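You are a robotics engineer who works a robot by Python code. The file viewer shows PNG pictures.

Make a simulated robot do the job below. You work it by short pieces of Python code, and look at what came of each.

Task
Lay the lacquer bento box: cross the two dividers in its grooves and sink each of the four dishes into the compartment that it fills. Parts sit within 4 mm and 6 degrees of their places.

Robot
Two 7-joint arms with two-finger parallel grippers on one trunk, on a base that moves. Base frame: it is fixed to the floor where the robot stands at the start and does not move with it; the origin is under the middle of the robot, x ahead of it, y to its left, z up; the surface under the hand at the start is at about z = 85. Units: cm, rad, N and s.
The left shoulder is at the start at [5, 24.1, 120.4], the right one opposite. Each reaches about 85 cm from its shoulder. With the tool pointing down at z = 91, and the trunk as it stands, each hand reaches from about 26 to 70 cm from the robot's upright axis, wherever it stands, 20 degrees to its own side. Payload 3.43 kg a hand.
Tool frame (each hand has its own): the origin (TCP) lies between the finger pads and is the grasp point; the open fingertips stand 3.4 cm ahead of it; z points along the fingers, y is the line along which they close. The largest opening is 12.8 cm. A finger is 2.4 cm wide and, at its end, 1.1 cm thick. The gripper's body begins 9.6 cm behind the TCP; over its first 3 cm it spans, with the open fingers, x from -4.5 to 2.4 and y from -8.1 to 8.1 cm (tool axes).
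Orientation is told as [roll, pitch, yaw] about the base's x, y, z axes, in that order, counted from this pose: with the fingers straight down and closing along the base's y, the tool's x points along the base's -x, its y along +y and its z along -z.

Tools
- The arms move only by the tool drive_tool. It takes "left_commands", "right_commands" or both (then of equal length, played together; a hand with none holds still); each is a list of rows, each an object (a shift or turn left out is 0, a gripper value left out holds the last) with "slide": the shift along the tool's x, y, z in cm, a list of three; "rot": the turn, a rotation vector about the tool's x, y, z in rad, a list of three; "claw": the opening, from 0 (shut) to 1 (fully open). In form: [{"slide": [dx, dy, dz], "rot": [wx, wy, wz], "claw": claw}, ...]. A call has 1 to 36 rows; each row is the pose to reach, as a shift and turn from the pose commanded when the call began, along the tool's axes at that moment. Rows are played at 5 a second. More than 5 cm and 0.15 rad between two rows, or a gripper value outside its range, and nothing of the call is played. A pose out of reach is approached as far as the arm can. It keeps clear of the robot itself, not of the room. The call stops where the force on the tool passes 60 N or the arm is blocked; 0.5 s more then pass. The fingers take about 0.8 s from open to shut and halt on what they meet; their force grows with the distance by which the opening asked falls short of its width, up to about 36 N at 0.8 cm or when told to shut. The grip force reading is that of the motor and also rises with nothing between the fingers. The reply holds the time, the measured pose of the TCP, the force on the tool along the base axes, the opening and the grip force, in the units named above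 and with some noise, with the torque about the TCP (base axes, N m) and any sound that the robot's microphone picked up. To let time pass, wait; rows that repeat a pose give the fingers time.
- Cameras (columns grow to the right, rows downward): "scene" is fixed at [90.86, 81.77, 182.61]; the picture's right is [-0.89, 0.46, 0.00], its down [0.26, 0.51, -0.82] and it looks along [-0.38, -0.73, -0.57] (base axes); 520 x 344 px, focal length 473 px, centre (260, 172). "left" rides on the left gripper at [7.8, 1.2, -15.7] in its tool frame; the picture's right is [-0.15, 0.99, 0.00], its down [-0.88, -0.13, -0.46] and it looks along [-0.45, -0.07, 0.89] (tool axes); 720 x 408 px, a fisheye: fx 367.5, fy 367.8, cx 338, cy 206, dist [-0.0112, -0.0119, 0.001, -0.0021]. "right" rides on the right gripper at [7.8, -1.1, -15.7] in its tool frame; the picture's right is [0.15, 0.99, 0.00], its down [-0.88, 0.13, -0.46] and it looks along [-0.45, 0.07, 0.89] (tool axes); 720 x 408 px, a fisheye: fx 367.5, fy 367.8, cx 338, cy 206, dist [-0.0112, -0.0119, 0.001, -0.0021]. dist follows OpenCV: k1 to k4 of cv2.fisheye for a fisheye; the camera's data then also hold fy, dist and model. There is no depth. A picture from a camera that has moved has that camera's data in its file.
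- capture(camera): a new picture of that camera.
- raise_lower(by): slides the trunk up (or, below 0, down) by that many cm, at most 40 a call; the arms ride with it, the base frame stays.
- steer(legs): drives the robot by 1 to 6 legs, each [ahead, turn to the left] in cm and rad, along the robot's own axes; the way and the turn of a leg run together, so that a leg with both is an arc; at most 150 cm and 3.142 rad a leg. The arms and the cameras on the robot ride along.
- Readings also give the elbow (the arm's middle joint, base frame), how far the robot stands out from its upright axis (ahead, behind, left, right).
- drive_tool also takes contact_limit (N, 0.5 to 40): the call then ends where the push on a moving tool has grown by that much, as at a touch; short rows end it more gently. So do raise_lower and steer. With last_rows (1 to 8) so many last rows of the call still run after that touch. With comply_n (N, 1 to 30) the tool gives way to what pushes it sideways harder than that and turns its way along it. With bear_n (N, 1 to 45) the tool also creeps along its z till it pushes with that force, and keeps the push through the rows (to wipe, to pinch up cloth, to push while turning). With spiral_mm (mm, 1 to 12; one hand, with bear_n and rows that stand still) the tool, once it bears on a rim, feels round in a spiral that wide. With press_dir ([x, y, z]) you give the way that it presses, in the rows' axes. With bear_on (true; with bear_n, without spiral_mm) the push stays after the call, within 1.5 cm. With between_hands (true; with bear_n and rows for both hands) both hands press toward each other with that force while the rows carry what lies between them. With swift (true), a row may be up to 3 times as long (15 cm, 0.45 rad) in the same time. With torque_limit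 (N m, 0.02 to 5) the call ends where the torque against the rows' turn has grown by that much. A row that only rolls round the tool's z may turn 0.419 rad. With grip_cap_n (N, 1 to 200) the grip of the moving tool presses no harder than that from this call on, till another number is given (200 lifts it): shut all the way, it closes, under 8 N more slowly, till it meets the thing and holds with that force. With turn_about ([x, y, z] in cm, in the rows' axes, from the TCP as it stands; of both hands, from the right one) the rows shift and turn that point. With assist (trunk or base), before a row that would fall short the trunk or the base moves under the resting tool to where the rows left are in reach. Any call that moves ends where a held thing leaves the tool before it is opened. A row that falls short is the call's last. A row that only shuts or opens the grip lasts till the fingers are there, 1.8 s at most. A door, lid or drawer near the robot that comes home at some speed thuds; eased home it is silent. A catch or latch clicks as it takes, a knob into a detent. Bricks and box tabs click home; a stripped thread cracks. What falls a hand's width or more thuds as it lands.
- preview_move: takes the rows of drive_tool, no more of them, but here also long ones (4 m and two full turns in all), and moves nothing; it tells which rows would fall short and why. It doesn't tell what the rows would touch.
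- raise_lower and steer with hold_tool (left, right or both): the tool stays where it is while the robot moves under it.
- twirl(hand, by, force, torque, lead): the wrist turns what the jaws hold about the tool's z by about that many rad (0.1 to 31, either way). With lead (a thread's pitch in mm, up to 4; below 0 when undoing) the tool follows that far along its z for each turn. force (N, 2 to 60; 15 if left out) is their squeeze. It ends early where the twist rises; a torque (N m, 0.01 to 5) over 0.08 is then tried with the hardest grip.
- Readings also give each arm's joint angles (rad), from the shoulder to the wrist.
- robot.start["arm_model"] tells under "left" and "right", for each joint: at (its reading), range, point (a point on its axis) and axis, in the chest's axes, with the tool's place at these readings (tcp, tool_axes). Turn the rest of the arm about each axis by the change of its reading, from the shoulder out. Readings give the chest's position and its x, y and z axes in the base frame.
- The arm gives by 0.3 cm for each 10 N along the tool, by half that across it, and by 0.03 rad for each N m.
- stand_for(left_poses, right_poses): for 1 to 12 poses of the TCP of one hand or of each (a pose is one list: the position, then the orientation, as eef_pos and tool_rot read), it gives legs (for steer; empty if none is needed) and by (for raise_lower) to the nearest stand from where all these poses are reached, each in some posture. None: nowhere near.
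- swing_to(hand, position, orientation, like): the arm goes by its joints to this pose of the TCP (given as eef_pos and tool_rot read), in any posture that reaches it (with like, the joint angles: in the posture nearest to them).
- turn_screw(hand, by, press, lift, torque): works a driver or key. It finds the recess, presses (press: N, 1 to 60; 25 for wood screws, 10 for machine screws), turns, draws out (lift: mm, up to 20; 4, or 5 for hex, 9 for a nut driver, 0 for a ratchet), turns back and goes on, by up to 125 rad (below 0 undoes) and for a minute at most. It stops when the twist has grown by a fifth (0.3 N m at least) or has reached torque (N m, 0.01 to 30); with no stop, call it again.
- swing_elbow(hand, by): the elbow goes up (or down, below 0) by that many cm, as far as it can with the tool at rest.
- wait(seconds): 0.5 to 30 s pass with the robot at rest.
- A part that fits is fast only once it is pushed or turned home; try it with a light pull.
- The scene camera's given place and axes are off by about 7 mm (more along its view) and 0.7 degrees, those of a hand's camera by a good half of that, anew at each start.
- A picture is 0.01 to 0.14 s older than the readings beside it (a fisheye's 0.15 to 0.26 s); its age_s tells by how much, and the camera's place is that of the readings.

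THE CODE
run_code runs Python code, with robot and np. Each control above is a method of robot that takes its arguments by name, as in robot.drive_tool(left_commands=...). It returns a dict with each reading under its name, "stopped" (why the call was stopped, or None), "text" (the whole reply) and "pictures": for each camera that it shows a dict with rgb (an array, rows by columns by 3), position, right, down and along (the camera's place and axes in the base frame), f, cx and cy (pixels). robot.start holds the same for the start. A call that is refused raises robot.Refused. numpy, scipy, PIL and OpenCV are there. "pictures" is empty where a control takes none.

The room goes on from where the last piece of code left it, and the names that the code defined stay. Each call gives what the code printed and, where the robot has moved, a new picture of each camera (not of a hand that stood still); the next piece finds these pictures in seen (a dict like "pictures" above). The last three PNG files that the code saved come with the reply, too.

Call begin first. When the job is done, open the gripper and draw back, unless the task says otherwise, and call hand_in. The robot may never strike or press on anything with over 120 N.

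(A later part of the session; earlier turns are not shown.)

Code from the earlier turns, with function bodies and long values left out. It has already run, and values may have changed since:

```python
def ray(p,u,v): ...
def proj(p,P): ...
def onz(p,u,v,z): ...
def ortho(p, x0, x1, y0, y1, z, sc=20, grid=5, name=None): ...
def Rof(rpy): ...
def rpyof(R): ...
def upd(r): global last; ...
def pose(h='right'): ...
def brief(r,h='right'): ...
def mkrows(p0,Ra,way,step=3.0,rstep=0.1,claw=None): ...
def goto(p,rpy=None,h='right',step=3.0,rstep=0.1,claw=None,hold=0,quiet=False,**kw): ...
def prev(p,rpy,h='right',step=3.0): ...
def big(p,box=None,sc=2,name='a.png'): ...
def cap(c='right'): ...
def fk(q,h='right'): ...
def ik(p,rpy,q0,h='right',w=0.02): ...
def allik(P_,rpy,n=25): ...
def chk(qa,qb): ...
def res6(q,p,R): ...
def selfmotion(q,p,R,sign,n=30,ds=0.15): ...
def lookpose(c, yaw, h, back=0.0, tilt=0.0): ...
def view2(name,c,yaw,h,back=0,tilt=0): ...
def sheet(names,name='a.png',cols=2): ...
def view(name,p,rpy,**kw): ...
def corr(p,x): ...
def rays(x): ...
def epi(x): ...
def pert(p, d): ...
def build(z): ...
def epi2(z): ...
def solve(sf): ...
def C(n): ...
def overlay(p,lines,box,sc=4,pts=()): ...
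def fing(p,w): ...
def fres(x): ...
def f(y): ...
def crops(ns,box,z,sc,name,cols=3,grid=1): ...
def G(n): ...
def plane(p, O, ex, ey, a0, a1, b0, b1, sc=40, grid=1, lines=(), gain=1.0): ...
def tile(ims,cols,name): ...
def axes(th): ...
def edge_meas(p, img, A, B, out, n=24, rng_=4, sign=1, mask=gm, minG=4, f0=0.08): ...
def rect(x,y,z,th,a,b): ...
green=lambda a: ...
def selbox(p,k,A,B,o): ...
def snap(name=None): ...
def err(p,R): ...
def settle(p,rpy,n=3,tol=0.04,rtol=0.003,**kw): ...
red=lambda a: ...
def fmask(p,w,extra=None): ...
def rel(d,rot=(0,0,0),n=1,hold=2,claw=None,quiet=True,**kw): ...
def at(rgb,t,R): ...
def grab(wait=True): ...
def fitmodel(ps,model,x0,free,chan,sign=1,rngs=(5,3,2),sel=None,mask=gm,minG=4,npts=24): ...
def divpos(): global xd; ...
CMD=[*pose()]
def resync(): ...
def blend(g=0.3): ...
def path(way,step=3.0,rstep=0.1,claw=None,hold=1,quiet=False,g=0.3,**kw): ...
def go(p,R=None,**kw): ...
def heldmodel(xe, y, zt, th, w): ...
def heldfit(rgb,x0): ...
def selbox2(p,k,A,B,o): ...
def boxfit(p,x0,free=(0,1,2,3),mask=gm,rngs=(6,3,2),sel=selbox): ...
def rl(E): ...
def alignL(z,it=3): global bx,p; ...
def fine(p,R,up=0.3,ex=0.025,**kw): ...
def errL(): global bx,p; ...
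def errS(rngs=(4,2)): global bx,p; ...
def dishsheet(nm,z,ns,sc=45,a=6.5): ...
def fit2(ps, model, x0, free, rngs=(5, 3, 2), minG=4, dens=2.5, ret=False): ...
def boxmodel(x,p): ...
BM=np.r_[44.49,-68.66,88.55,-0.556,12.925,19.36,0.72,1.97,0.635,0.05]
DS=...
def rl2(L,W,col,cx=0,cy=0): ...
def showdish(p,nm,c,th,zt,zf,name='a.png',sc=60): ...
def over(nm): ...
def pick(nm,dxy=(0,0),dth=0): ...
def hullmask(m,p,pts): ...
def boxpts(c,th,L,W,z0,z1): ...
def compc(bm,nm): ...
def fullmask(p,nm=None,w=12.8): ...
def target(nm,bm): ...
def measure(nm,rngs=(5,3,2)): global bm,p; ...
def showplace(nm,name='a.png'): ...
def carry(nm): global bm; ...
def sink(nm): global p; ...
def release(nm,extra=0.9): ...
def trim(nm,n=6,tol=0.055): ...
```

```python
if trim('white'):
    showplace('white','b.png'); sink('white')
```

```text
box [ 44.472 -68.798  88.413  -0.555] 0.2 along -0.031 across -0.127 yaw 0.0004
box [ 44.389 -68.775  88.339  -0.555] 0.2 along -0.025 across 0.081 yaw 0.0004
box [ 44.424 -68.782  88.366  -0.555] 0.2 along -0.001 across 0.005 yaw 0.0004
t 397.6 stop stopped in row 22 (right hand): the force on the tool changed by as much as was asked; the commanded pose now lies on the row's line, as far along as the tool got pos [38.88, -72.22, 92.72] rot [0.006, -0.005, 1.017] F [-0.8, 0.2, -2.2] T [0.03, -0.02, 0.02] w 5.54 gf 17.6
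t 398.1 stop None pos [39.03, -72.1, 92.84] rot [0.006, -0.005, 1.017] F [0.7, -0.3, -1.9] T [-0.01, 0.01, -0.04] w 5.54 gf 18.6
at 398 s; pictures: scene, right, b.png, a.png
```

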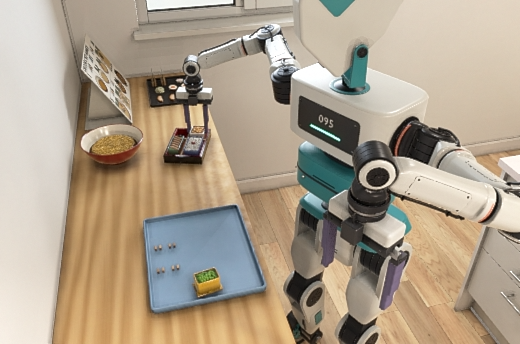

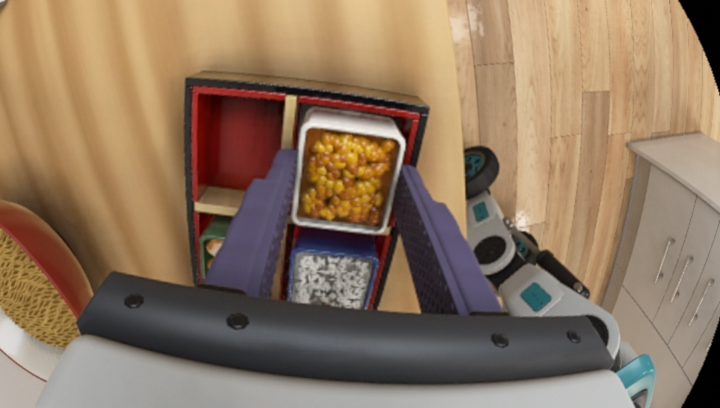

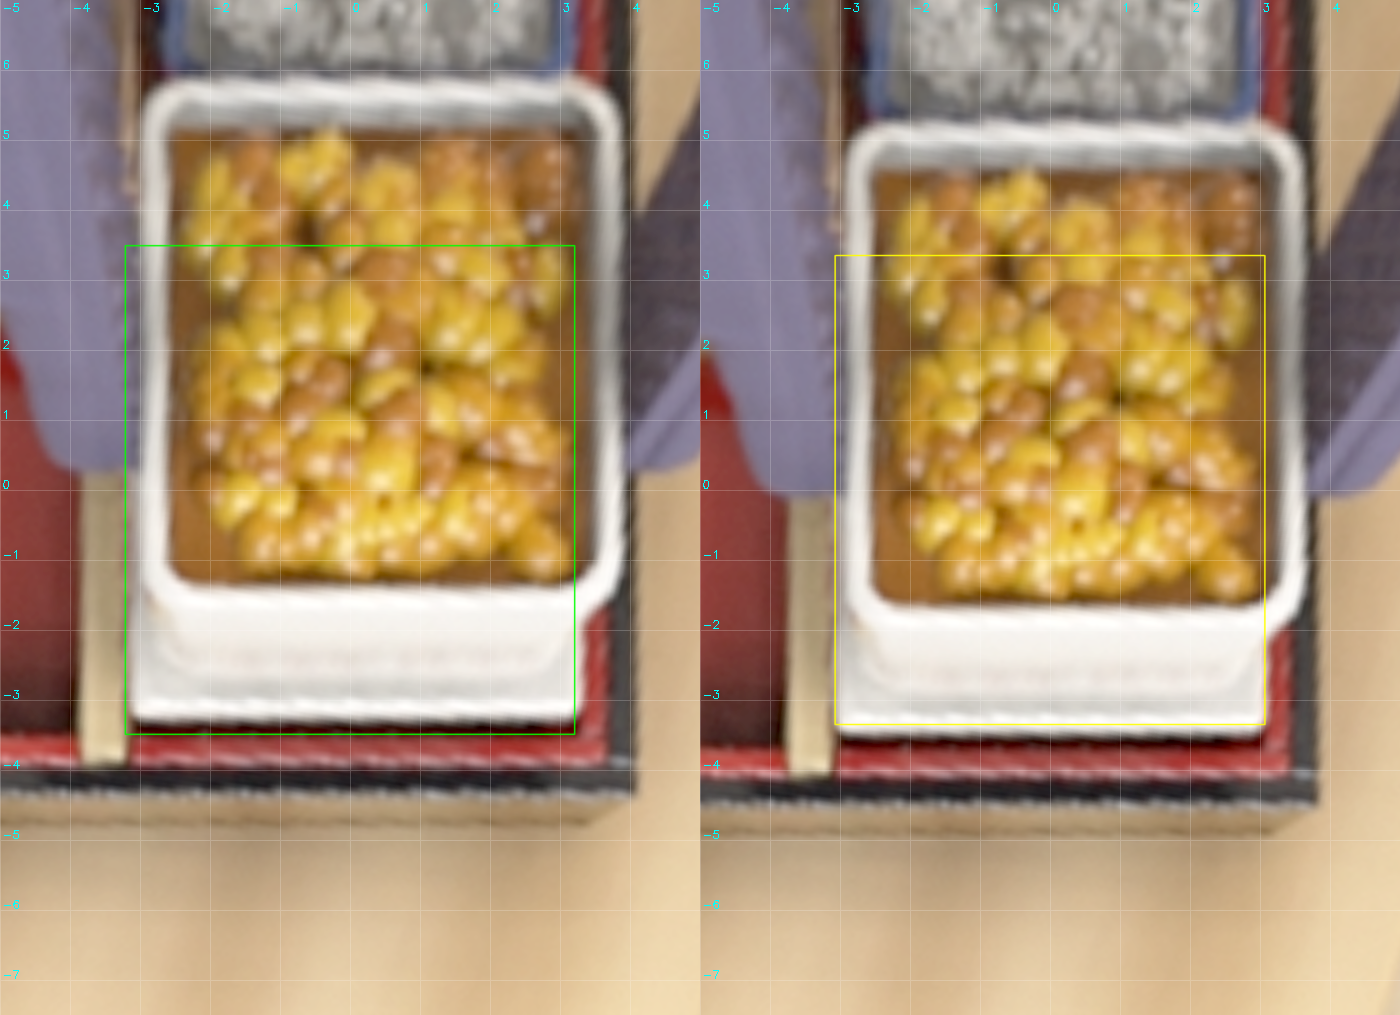

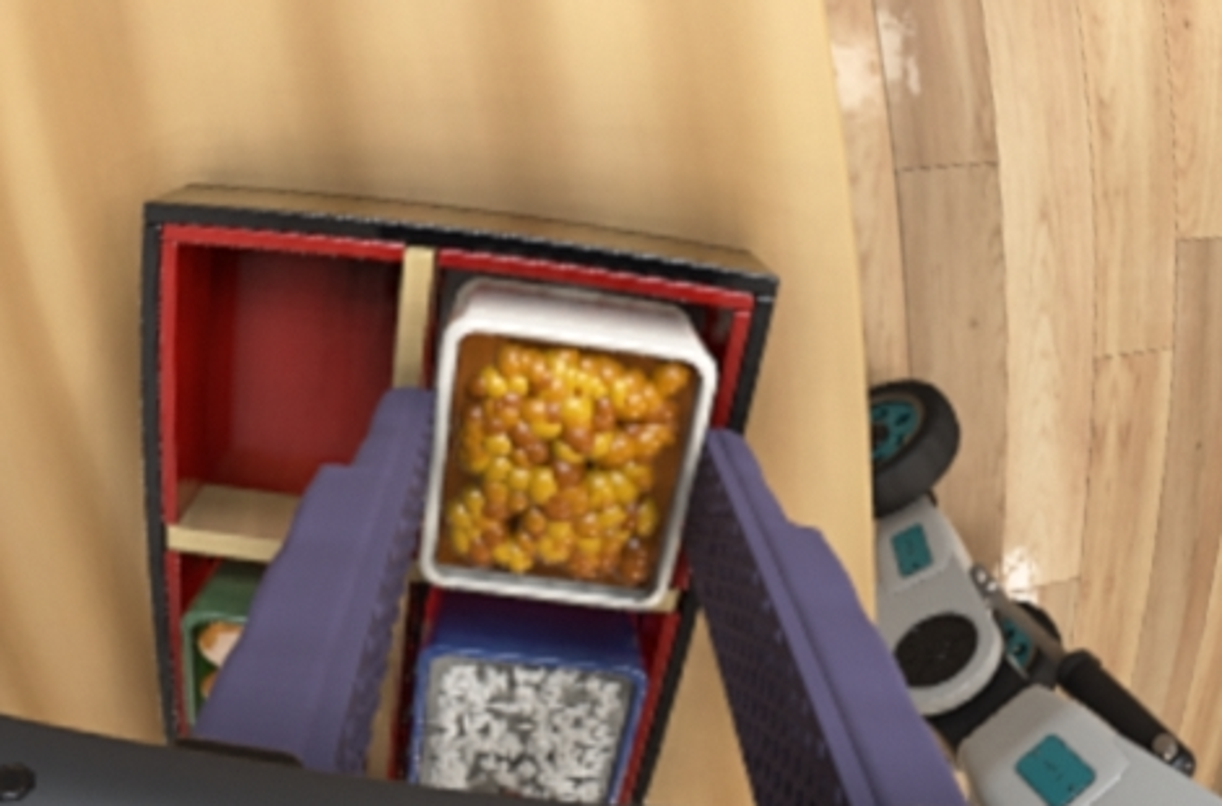

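```python
release('white',0.8)
DS['yel'].update(L=6.7,W=4.74)
p=over('yel')
```

```text
t 400.0 stop None pos [38.92, -72.11, 92.56] rot [0.004, -0.003, 1.017] F [-0.8, 0.3, 1.4] T [-0.03, -0.05, -0.01] w 5.54 gf 17.5
t 402.2 stop None pos [38.95, -72.13, 92.46] rot [0.002, -0.003, 1.017] F [0.6, 0.3, 0.2] T [0.02, -0.03, 0.0] w 6.32 gf 0.1
t 404.2 stop None pos [38.88, -72.1, 96.63] rot [0.002, -0.003, 1.017] F [0.4, 0.2, 0.2] T [0.04, 0.01, 0.02] w 6.32 gf 0.1
t 405.1 stop None pos [39.07, -71.99, 101.84] rot [0.002, -0.003, 1.017] F [1.0, 0.6, 0.1] T [-0.02, -0.02, 0.01] w 6.32 gf 0.0
t 408.6 stop None pos [55.05, -39.92, 102.83] rot [-0.007, 0.0, 0.48] F [-0.1, -0.3, 0.2] T [0.01, -0.02, 0.0] w 5.91 gf 0.0
t 412.1 stop None pos [64.28, -0.53, 100.85] rot [-0.002, 0.0, -0.061] F [0.2, 0.6, 0.0] T [-0.01, 0.02, -0.01] w 5.91 gf 0.0
t 414.6 stop None pos [64.31, -0.66, 95.44] rot [-0.002, 0.0, -0.061] F [0.4, 0.7, 0.0] T [-0.04, -0.01, -0.01] w 5.91 gf 0.0
at 415 s; pictures: scene, right, b.png, a.png
```

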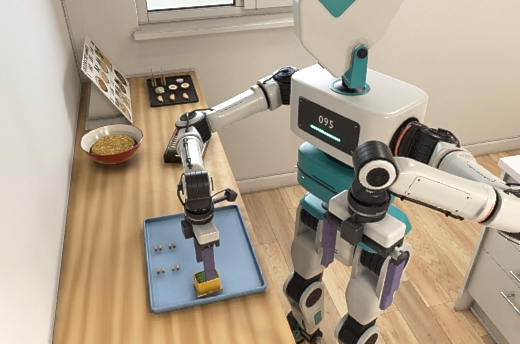

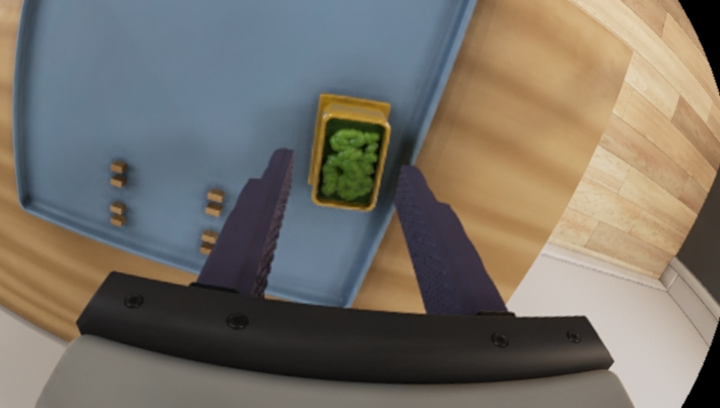

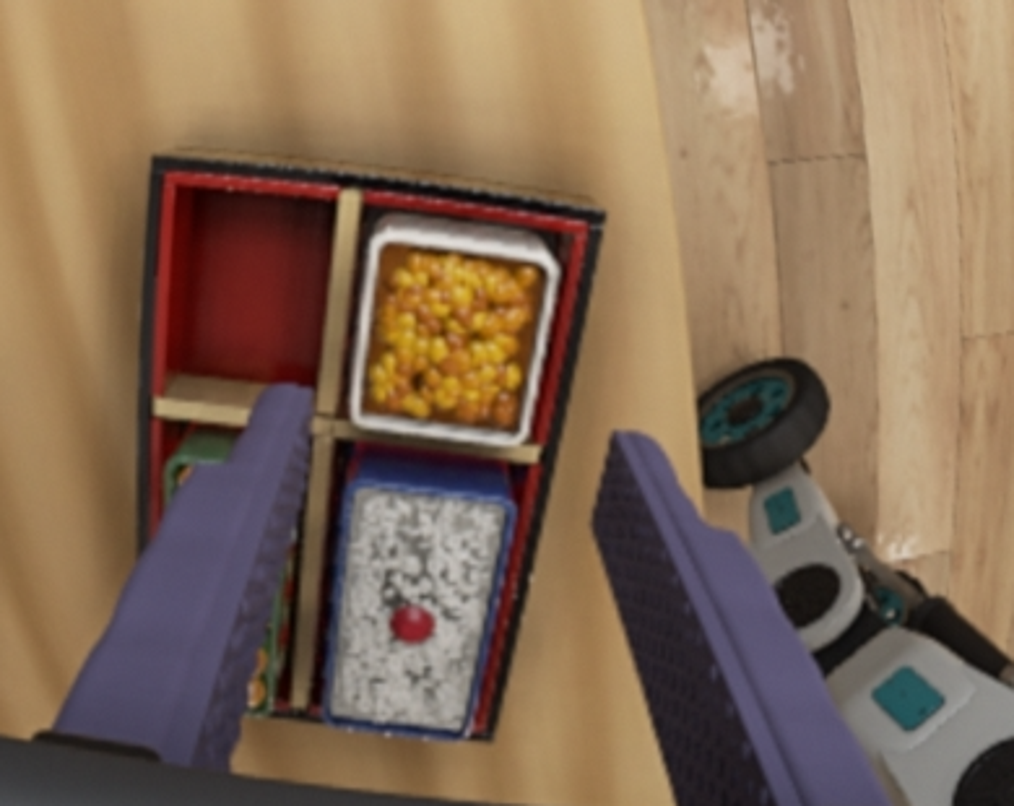

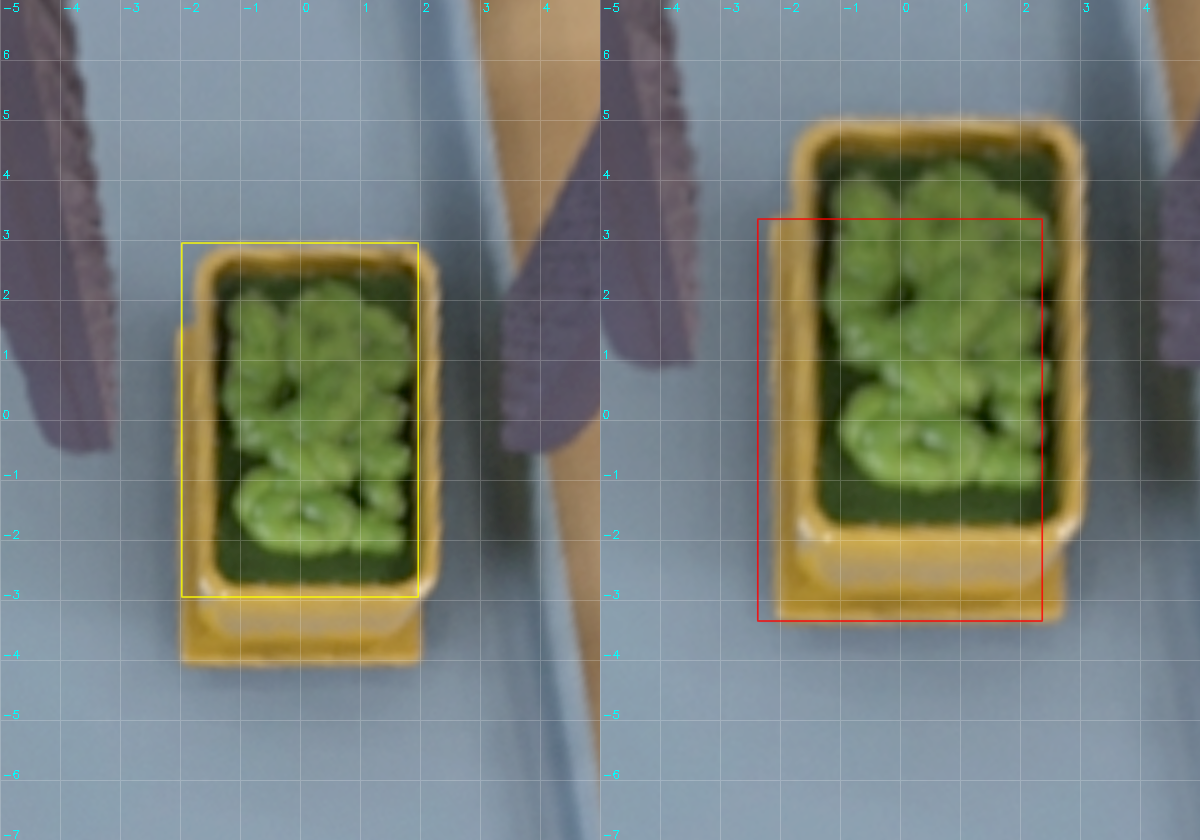

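```python
pick('yel',(-0.05,0.3),-0.01)
```

```text
t 416.7 stop None pos [64.39, -0.46, 92.45] rot [-0.002, 0.0, -0.061] F [0.5, -0.3, -0.5] T [-0.03, 0.04, 0.02] w 5.91 gf 0.1
t 420.4 stop None pos [64.39, -0.48, 92.47] rot [-0.004, 0.0, -0.062] F [0.3, 0.5, 0.0] T [-0.01, -0.02, -0.02] w 4.1 gf 17.8
t 420.9 stop None pos [64.39, -0.48, 92.47] rot [-0.004, 0.0, -0.062] F [-0.1, -0.4, 0.1] T [0.0, 0.0, 0.03] w 4.1 gf 17.6
t 424.1 stop None pos [64.34, -0.43, 99.45] rot [-0.004, 0.0, -0.062] F [-0.3, -0.6, -0.9] T [-0.02, -0.01, 0.0] w 4.1 gf 17.6
t 424.6 stop None pos [64.36, -0.46, 99.4] rot [-0.004, 0.0, -0.062] F [-0.6, -0.1, -1.6] T [0.03, -0.04, 0.03] w 4.1 gf 17.9
at 425 s; pictures: scene, right, a.png
```

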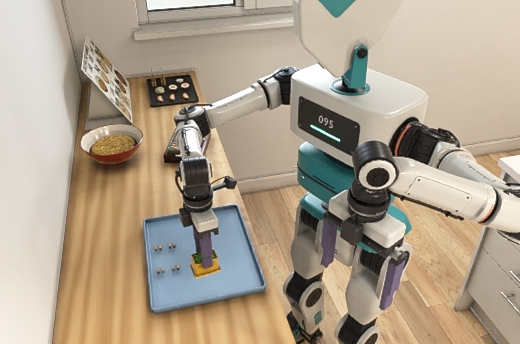

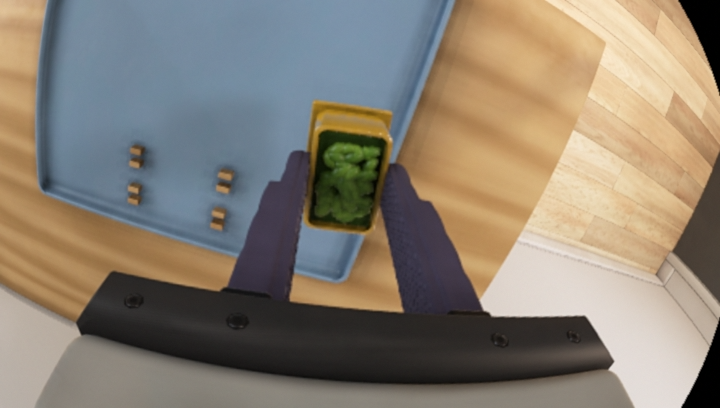

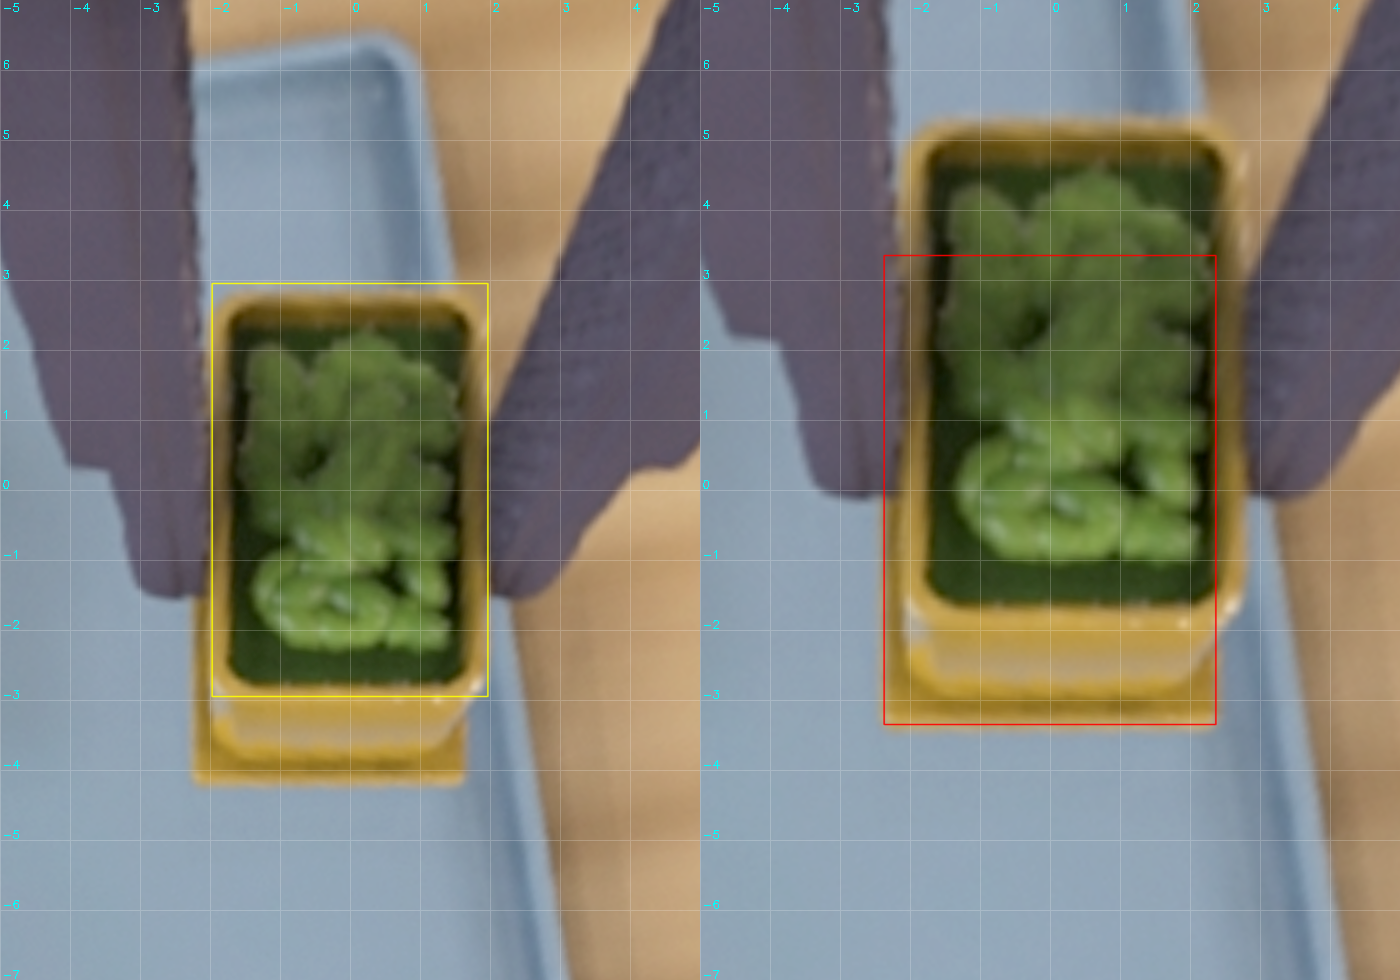

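```python
BM[:4]=[44.5,-68.72,88.42,-0.556]
DS['yel'].update(held=(0.01,-0.01,0.002))
carry('yel')
ok_=trim('yel'); print(ok_); showplace('yel')
```

```text
t 425.3 stop None pos [64.51, -0.49, 101.49] rot [-0.004, 0.002, -0.062] F [0.0, -0.7, -1.2] T [-0.02, 0.0, 0.06] w 4.1 gf 17.9
Traceback (most recent call last):
  File "code70", line 4, in <module>
    carry('yel')
    ~~~~~^^^^^^^
  File "code58", line 34, in carry
    path([([T[0],T[1],101.5],[0,0,yaw])],step=2.2,rstep=.07)
    ~~~~^^^^^^^^^^^^^^^^^^^^^^^^^^^^^^^^^^^^^^^^^^^^^^^^^^^^
  File "code38", line 11, in path
    assert len(rows)<=36,len(rows)
           ^^^^^^^^^^^^^
AssertionError: 37
at 425 s; pictures: scene, right
```

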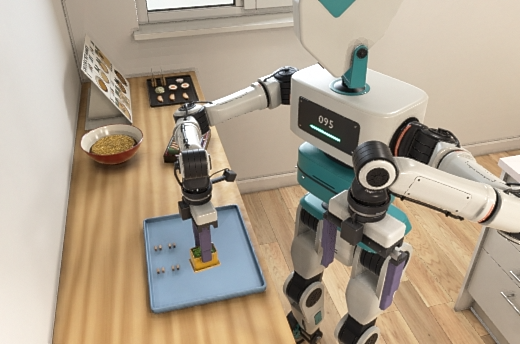

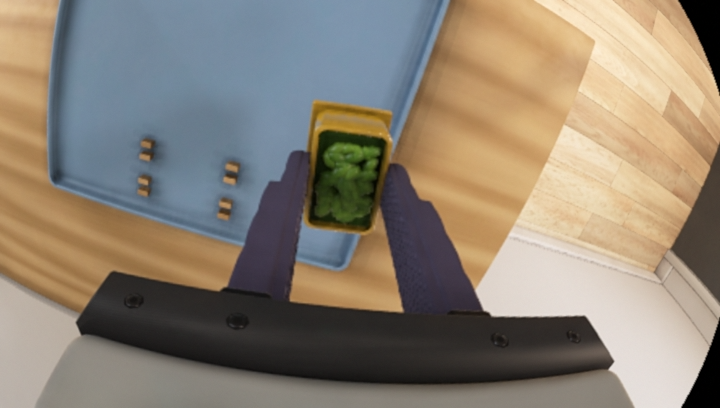

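```python
go([58,-30,101.5],[0,0,0.35],step=2.2)
carry('yel')
ok_=trim('yel'); print(ok_); showplace('yel')
```

```text
t 428.7 stop None pos [57.87, -29.98, 101.27] rot [-0.002, 0.005, 0.352] F [-0.3, -0.2, -1.7] T [0.0, 0.02, -0.02] w 4.1 gf 17.8
t 429.1 stop None pos [58.04, -30.09, 101.37] rot [0.003, -0.001, 0.351] F [0.0, 0.4, -1.3] T [0.0, 0.0, 0.01] w 4.1 gf 17.8
t 434.1 stop None pos [44.71, -75.47, 101.3] rot [-0.008, 0.005, 1.014] F [0.4, -0.6, -1.0] T [-0.05, 0.0, 0.01] w 4.1 gf 17.9
t 436.5 stop None pos [44.51, -75.55, 96.2] rot [-0.003, -0.006, 1.012] F [0.4, 0.7, -0.8] T [-0.03, 0.01, -0.05] w 4.1 gf 17.6
box [ 44.468 -68.802  88.499  -0.554] 0.11 along -0.076 across -0.002 yaw 0.0019
{0: (10, -0.21), 2: (5, -0.01), 4: (9, 0.19), 6: (2, 0.0), 7: (32, 0.01), 10: (12, -0.03)}
box [ 44.395 -68.865  88.481  -0.551] 0.12 along -0.080 across 0.010 yaw 0.0033
box [ 44.413 -68.856  88.485  -0.551] 0.11 along -0.064 across -0.001 yaw 0.0033
box [ 44.379 -68.839  88.467  -0.547] 0.1 along 0.009 across 0.018 yaw 0.0035
True
at 441 s; pictures: scene, right, a.png
```

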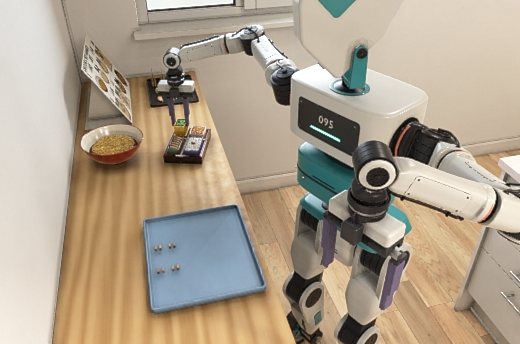

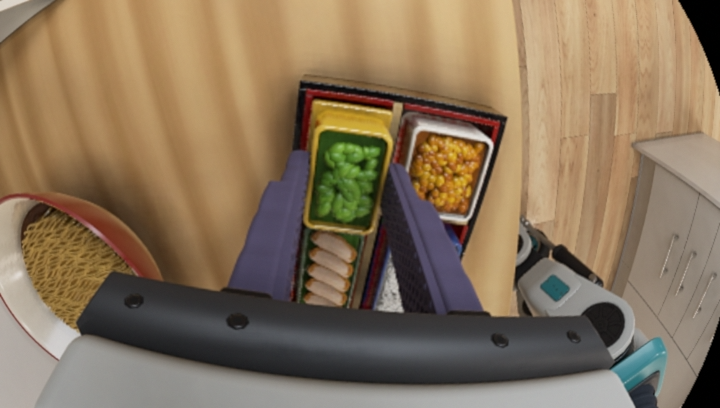

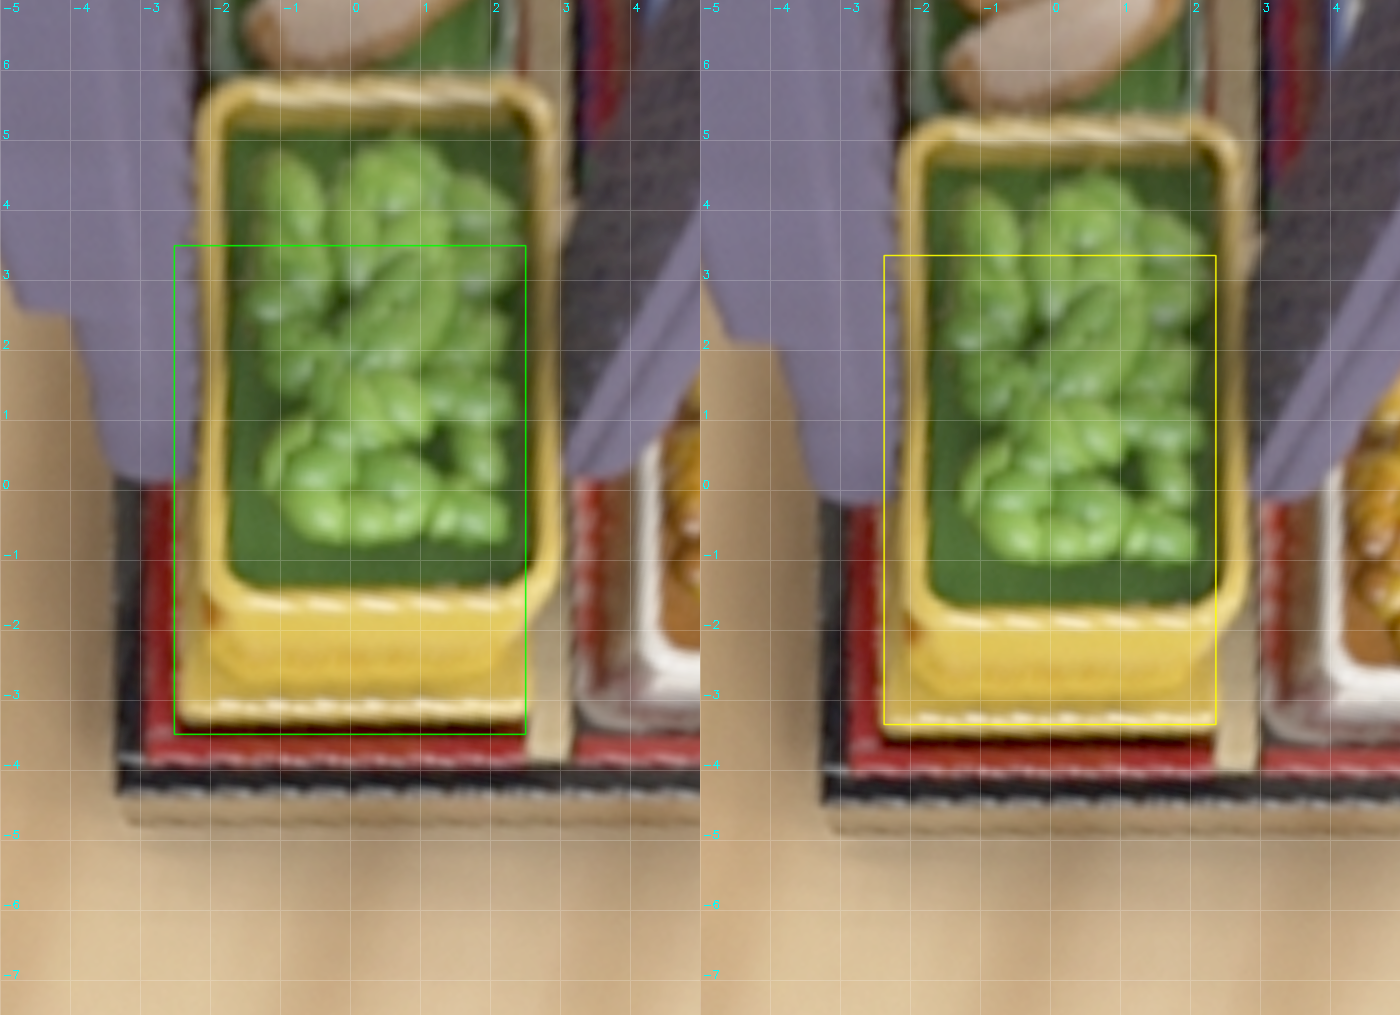

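```python
sink('yel')
```

```text
t 445.8 stop stopped in row 23 (right hand): the force on the tool changed by as much as was asked; the commanded pose now lies on the row's line, as far along as the tool got pos [44.33, -75.61, 92.5] rot [0.003, 0.0, 1.017] F [-0.6, 0.1, 0.5] T [0.0, -0.04, 0.0] w 4.1 gf 17.9
t 446.3 stop None pos [44.33, -75.61, 92.5] rot [0.003, 0.0, 1.017] F [-0.5, 0.1, -0.4] T [-0.02, 0.01, 0.0] w 4.1 gf 17.5
at 446 s; pictures: scene, right, a.png
```

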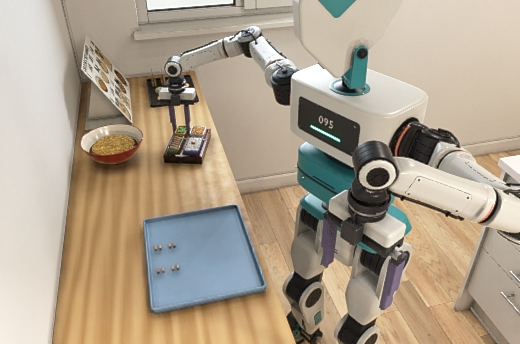

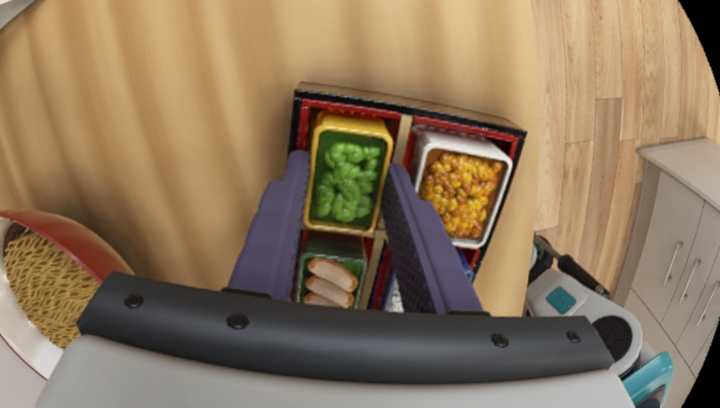

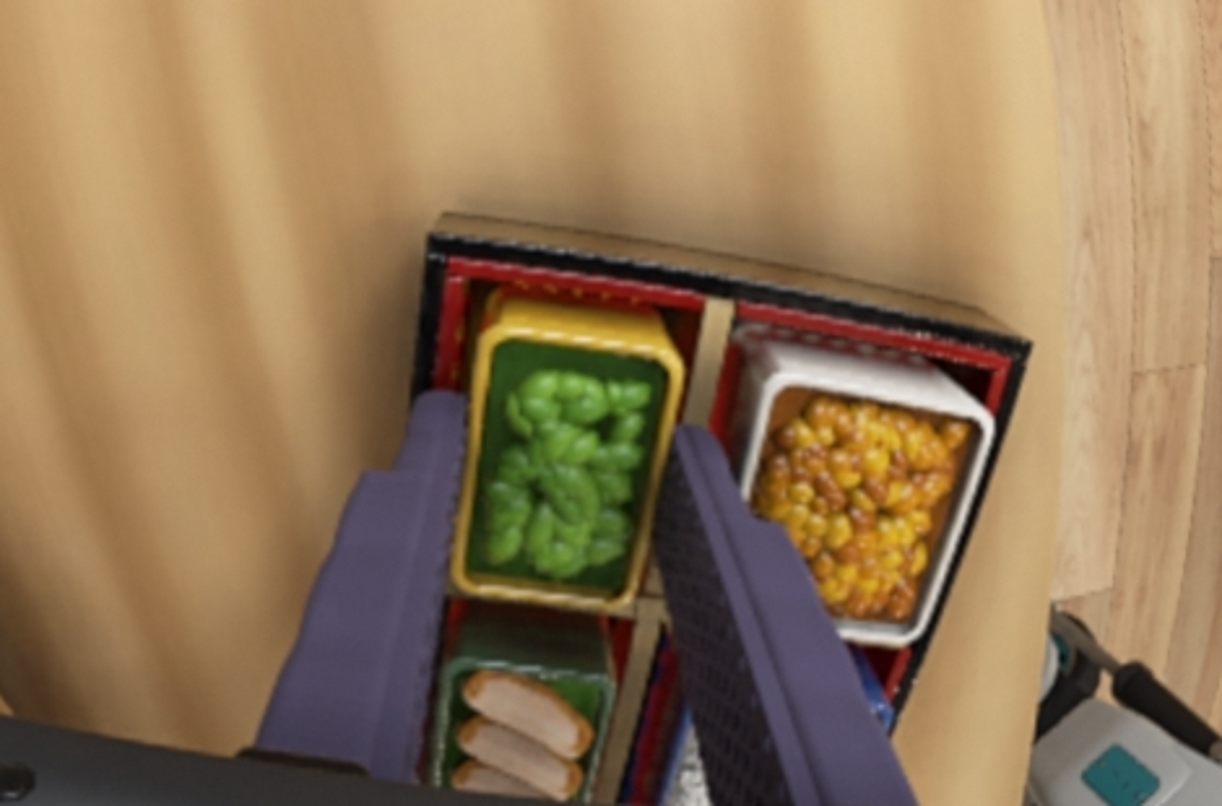

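```python
release('yel',0.42)
go([44.5,-68.7,104],[0,0,1.016],claw=1.0)
go([46.5,-70,104],[0,0,-0.556],rstep=.12); f1=at(grab(),*CMD)
pp,RR=lookpose([46,-69.5,89],-0.556,14,0,-0.35); go(pp,RR); f2=at(grab(),*CMD)
ims=[]
for f in (f1,f2):
    f['mask']=fullmask(f,None,12.8); b_,e,info=fit2([f],boxmodel,BM,[0,1,2,3],rngs=(7,3,2)); print(b_[:4],e)
    a1,a2=axes(b_[3]); L=[]
    for nm,d in DS.items():
        a,b=d['comp']; l,w=d['L']-.65,d['W']-.65
        L+=rl2(w,l,(0,255,255),a,b)
    ims.append(plane(f,[b_[0],b_[1],b_[2]+1.9],-a2,a1,-11,11,-9,7.5,50,grid=0,gain=1.2,lines=L))
tile(ims,1,'a.png'); big(f2,(180,0,520,240),4,'b.png')
```

```text
t 449.2 stop None pos [44.35, -75.69, 92.7] rot [0.003, 0.0, 1.017] F [-0.1, -0.3, 0.1] T [0.0, 0.01, 0.0] w 4.55 gf 0.1
t 451.2 stop None pos [44.17, -75.6, 96.67] rot [0.001, 0.0, 1.017] F [-0.1, -0.6, 0.7] T [0.02, 0.03, 0.01] w 4.55 gf 0.1
t 452.3 stop None pos [44.34, -75.52, 102.28] rot [0.003, 0.0, 1.017] F [-0.1, 0.1, -0.1] T [0.0, 0.0, -0.01] w 4.55 gf 0.0
t 454.1 stop None pos [44.48, -68.76, 104.17] rot [0.001, 0.002, 1.017] F [0.5, -0.1, -0.1] T [-0.03, -0.02, -0.05] w 12.8 gf 0.0
t 457.4 stop None pos [46.61, -70.06, 103.97] rot [0.005, 0.001, -0.557] F [-0.2, -0.1, 0.0] T [0.0, 0.01, -0.04] w 12.8 gf 0.1
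t 459.3 stop None pos [42.09, -67.04, 102.33] rot [-0.002, -0.349, -0.553] F [0.3, 0.6, 0.3] T [0.02, -0.01, -0.01] w 12.8 gf 0.1
[ 44.374 -68.719  88.663  -0.557] 0.10322201255342779
[ 44.423 -68.673  88.532  -0.556] 0.10743767861351913
at 460 s; pictures: scene, right, a.png, b.png
```

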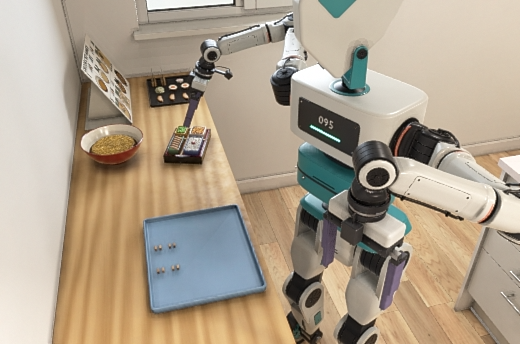

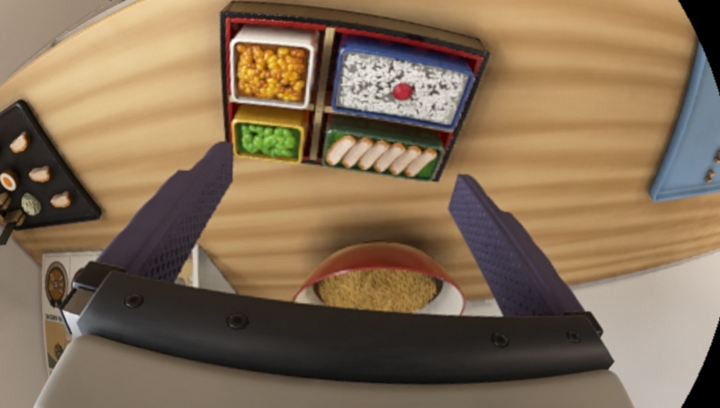

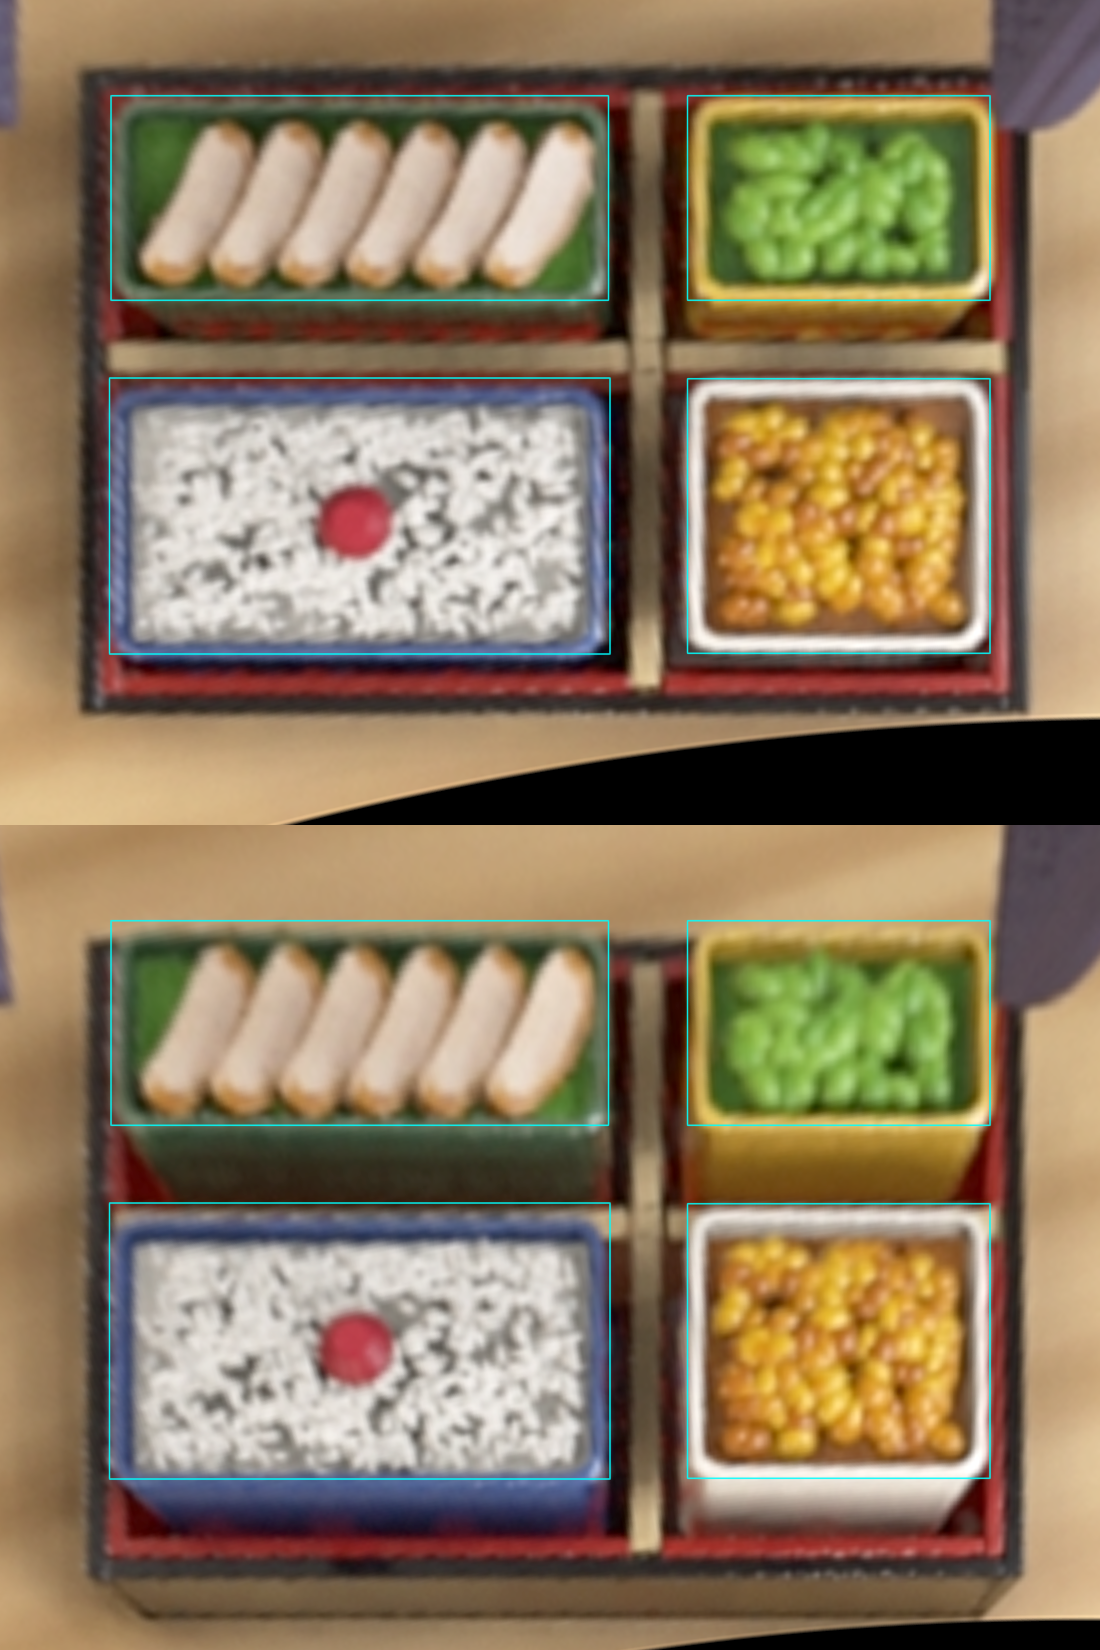

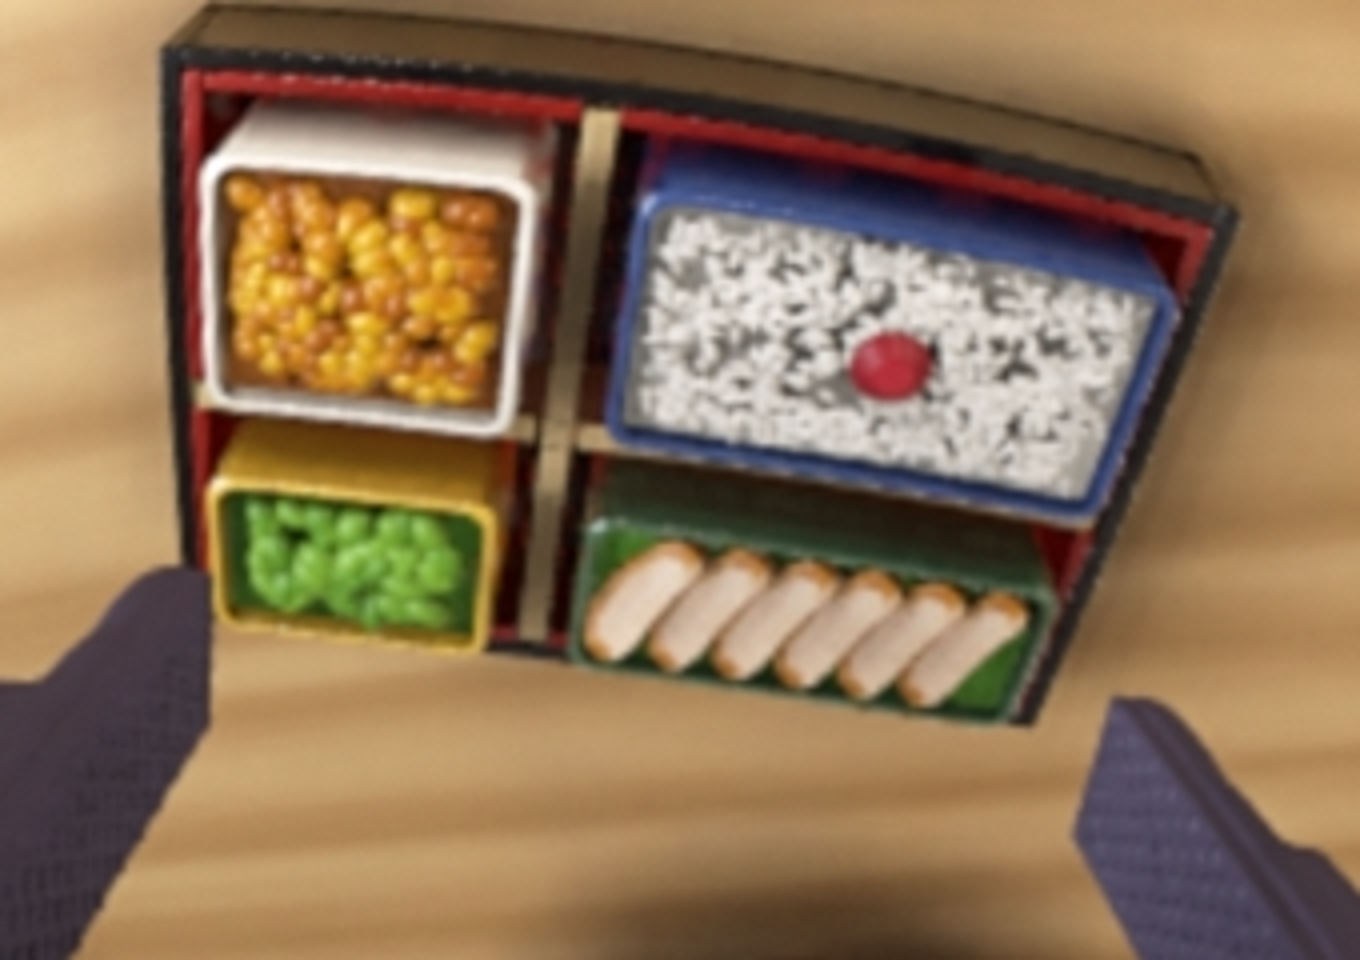

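```python
go([46,-62,109],[0,0,-0.45])
go([54,-42,112],[0,0,-0.25])
r=upd(robot.wait(seconds=2)); brief(r)
big(robot.capture(camera='scene')['pictures']['scene'],(60,20,300,330),3,'a.png')
```

```text
t 461.1 stop None pos [46.03, -61.96, 109.1] rot [-0.002, 0.0, -0.452] F [-0.1, 0.3, 1.0] T [-0.02, 0.03, 0.0] w 12.8 gf 0.0
t 463.2 stop None pos [54.04, -42.0, 111.88] rot [0.004, -0.004, -0.256] F [0.0, 0.1, 0.7] T [-0.02, -0.01, 0.01] w 12.8 gf 0.1
t 465.2 stop None pos [54.07, -42.01, 111.87] rot [0.004, -0.004, -0.256] F [0.1, -0.2, -0.7] T [-0.04, 0.04, -0.02] w 12.8 gf 0.2
at 465 s; pictures: scene, right, a.png
```

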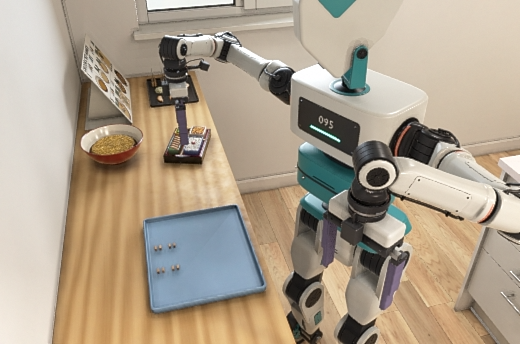

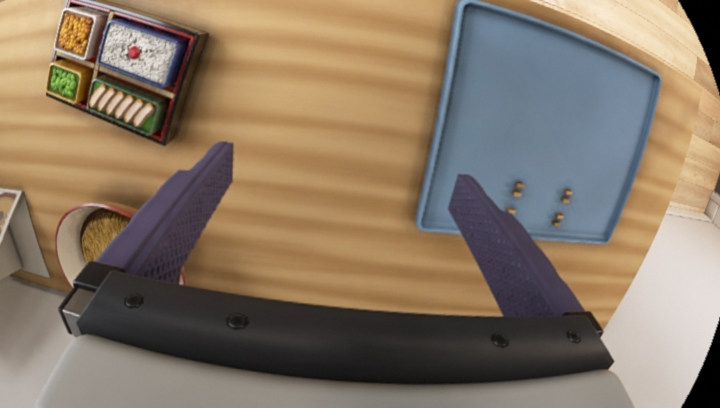

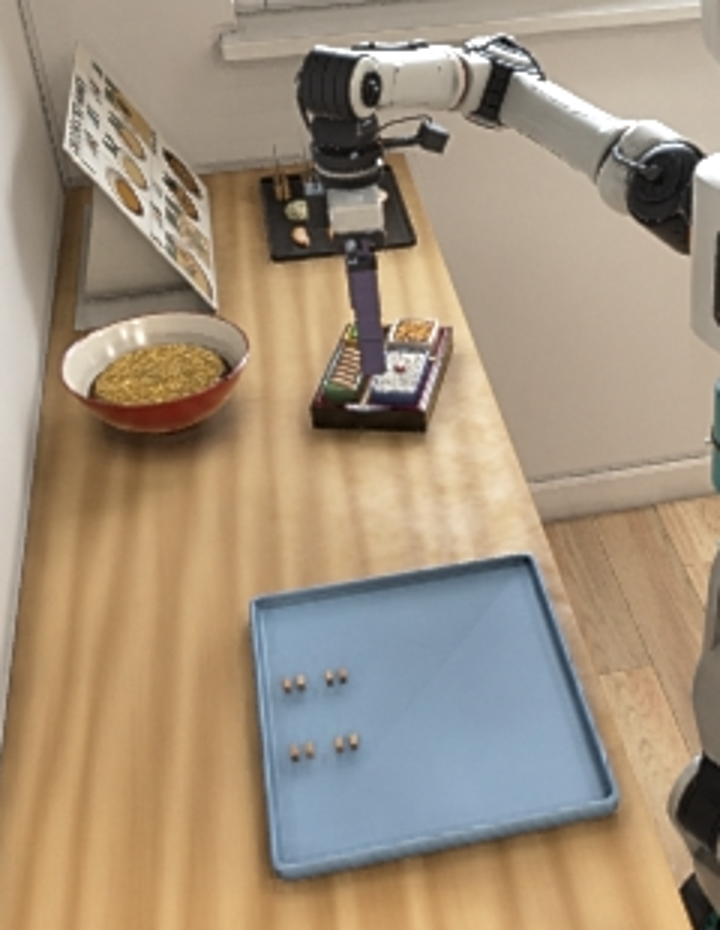

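Request:
hand_in()

```text
Handed in.
```

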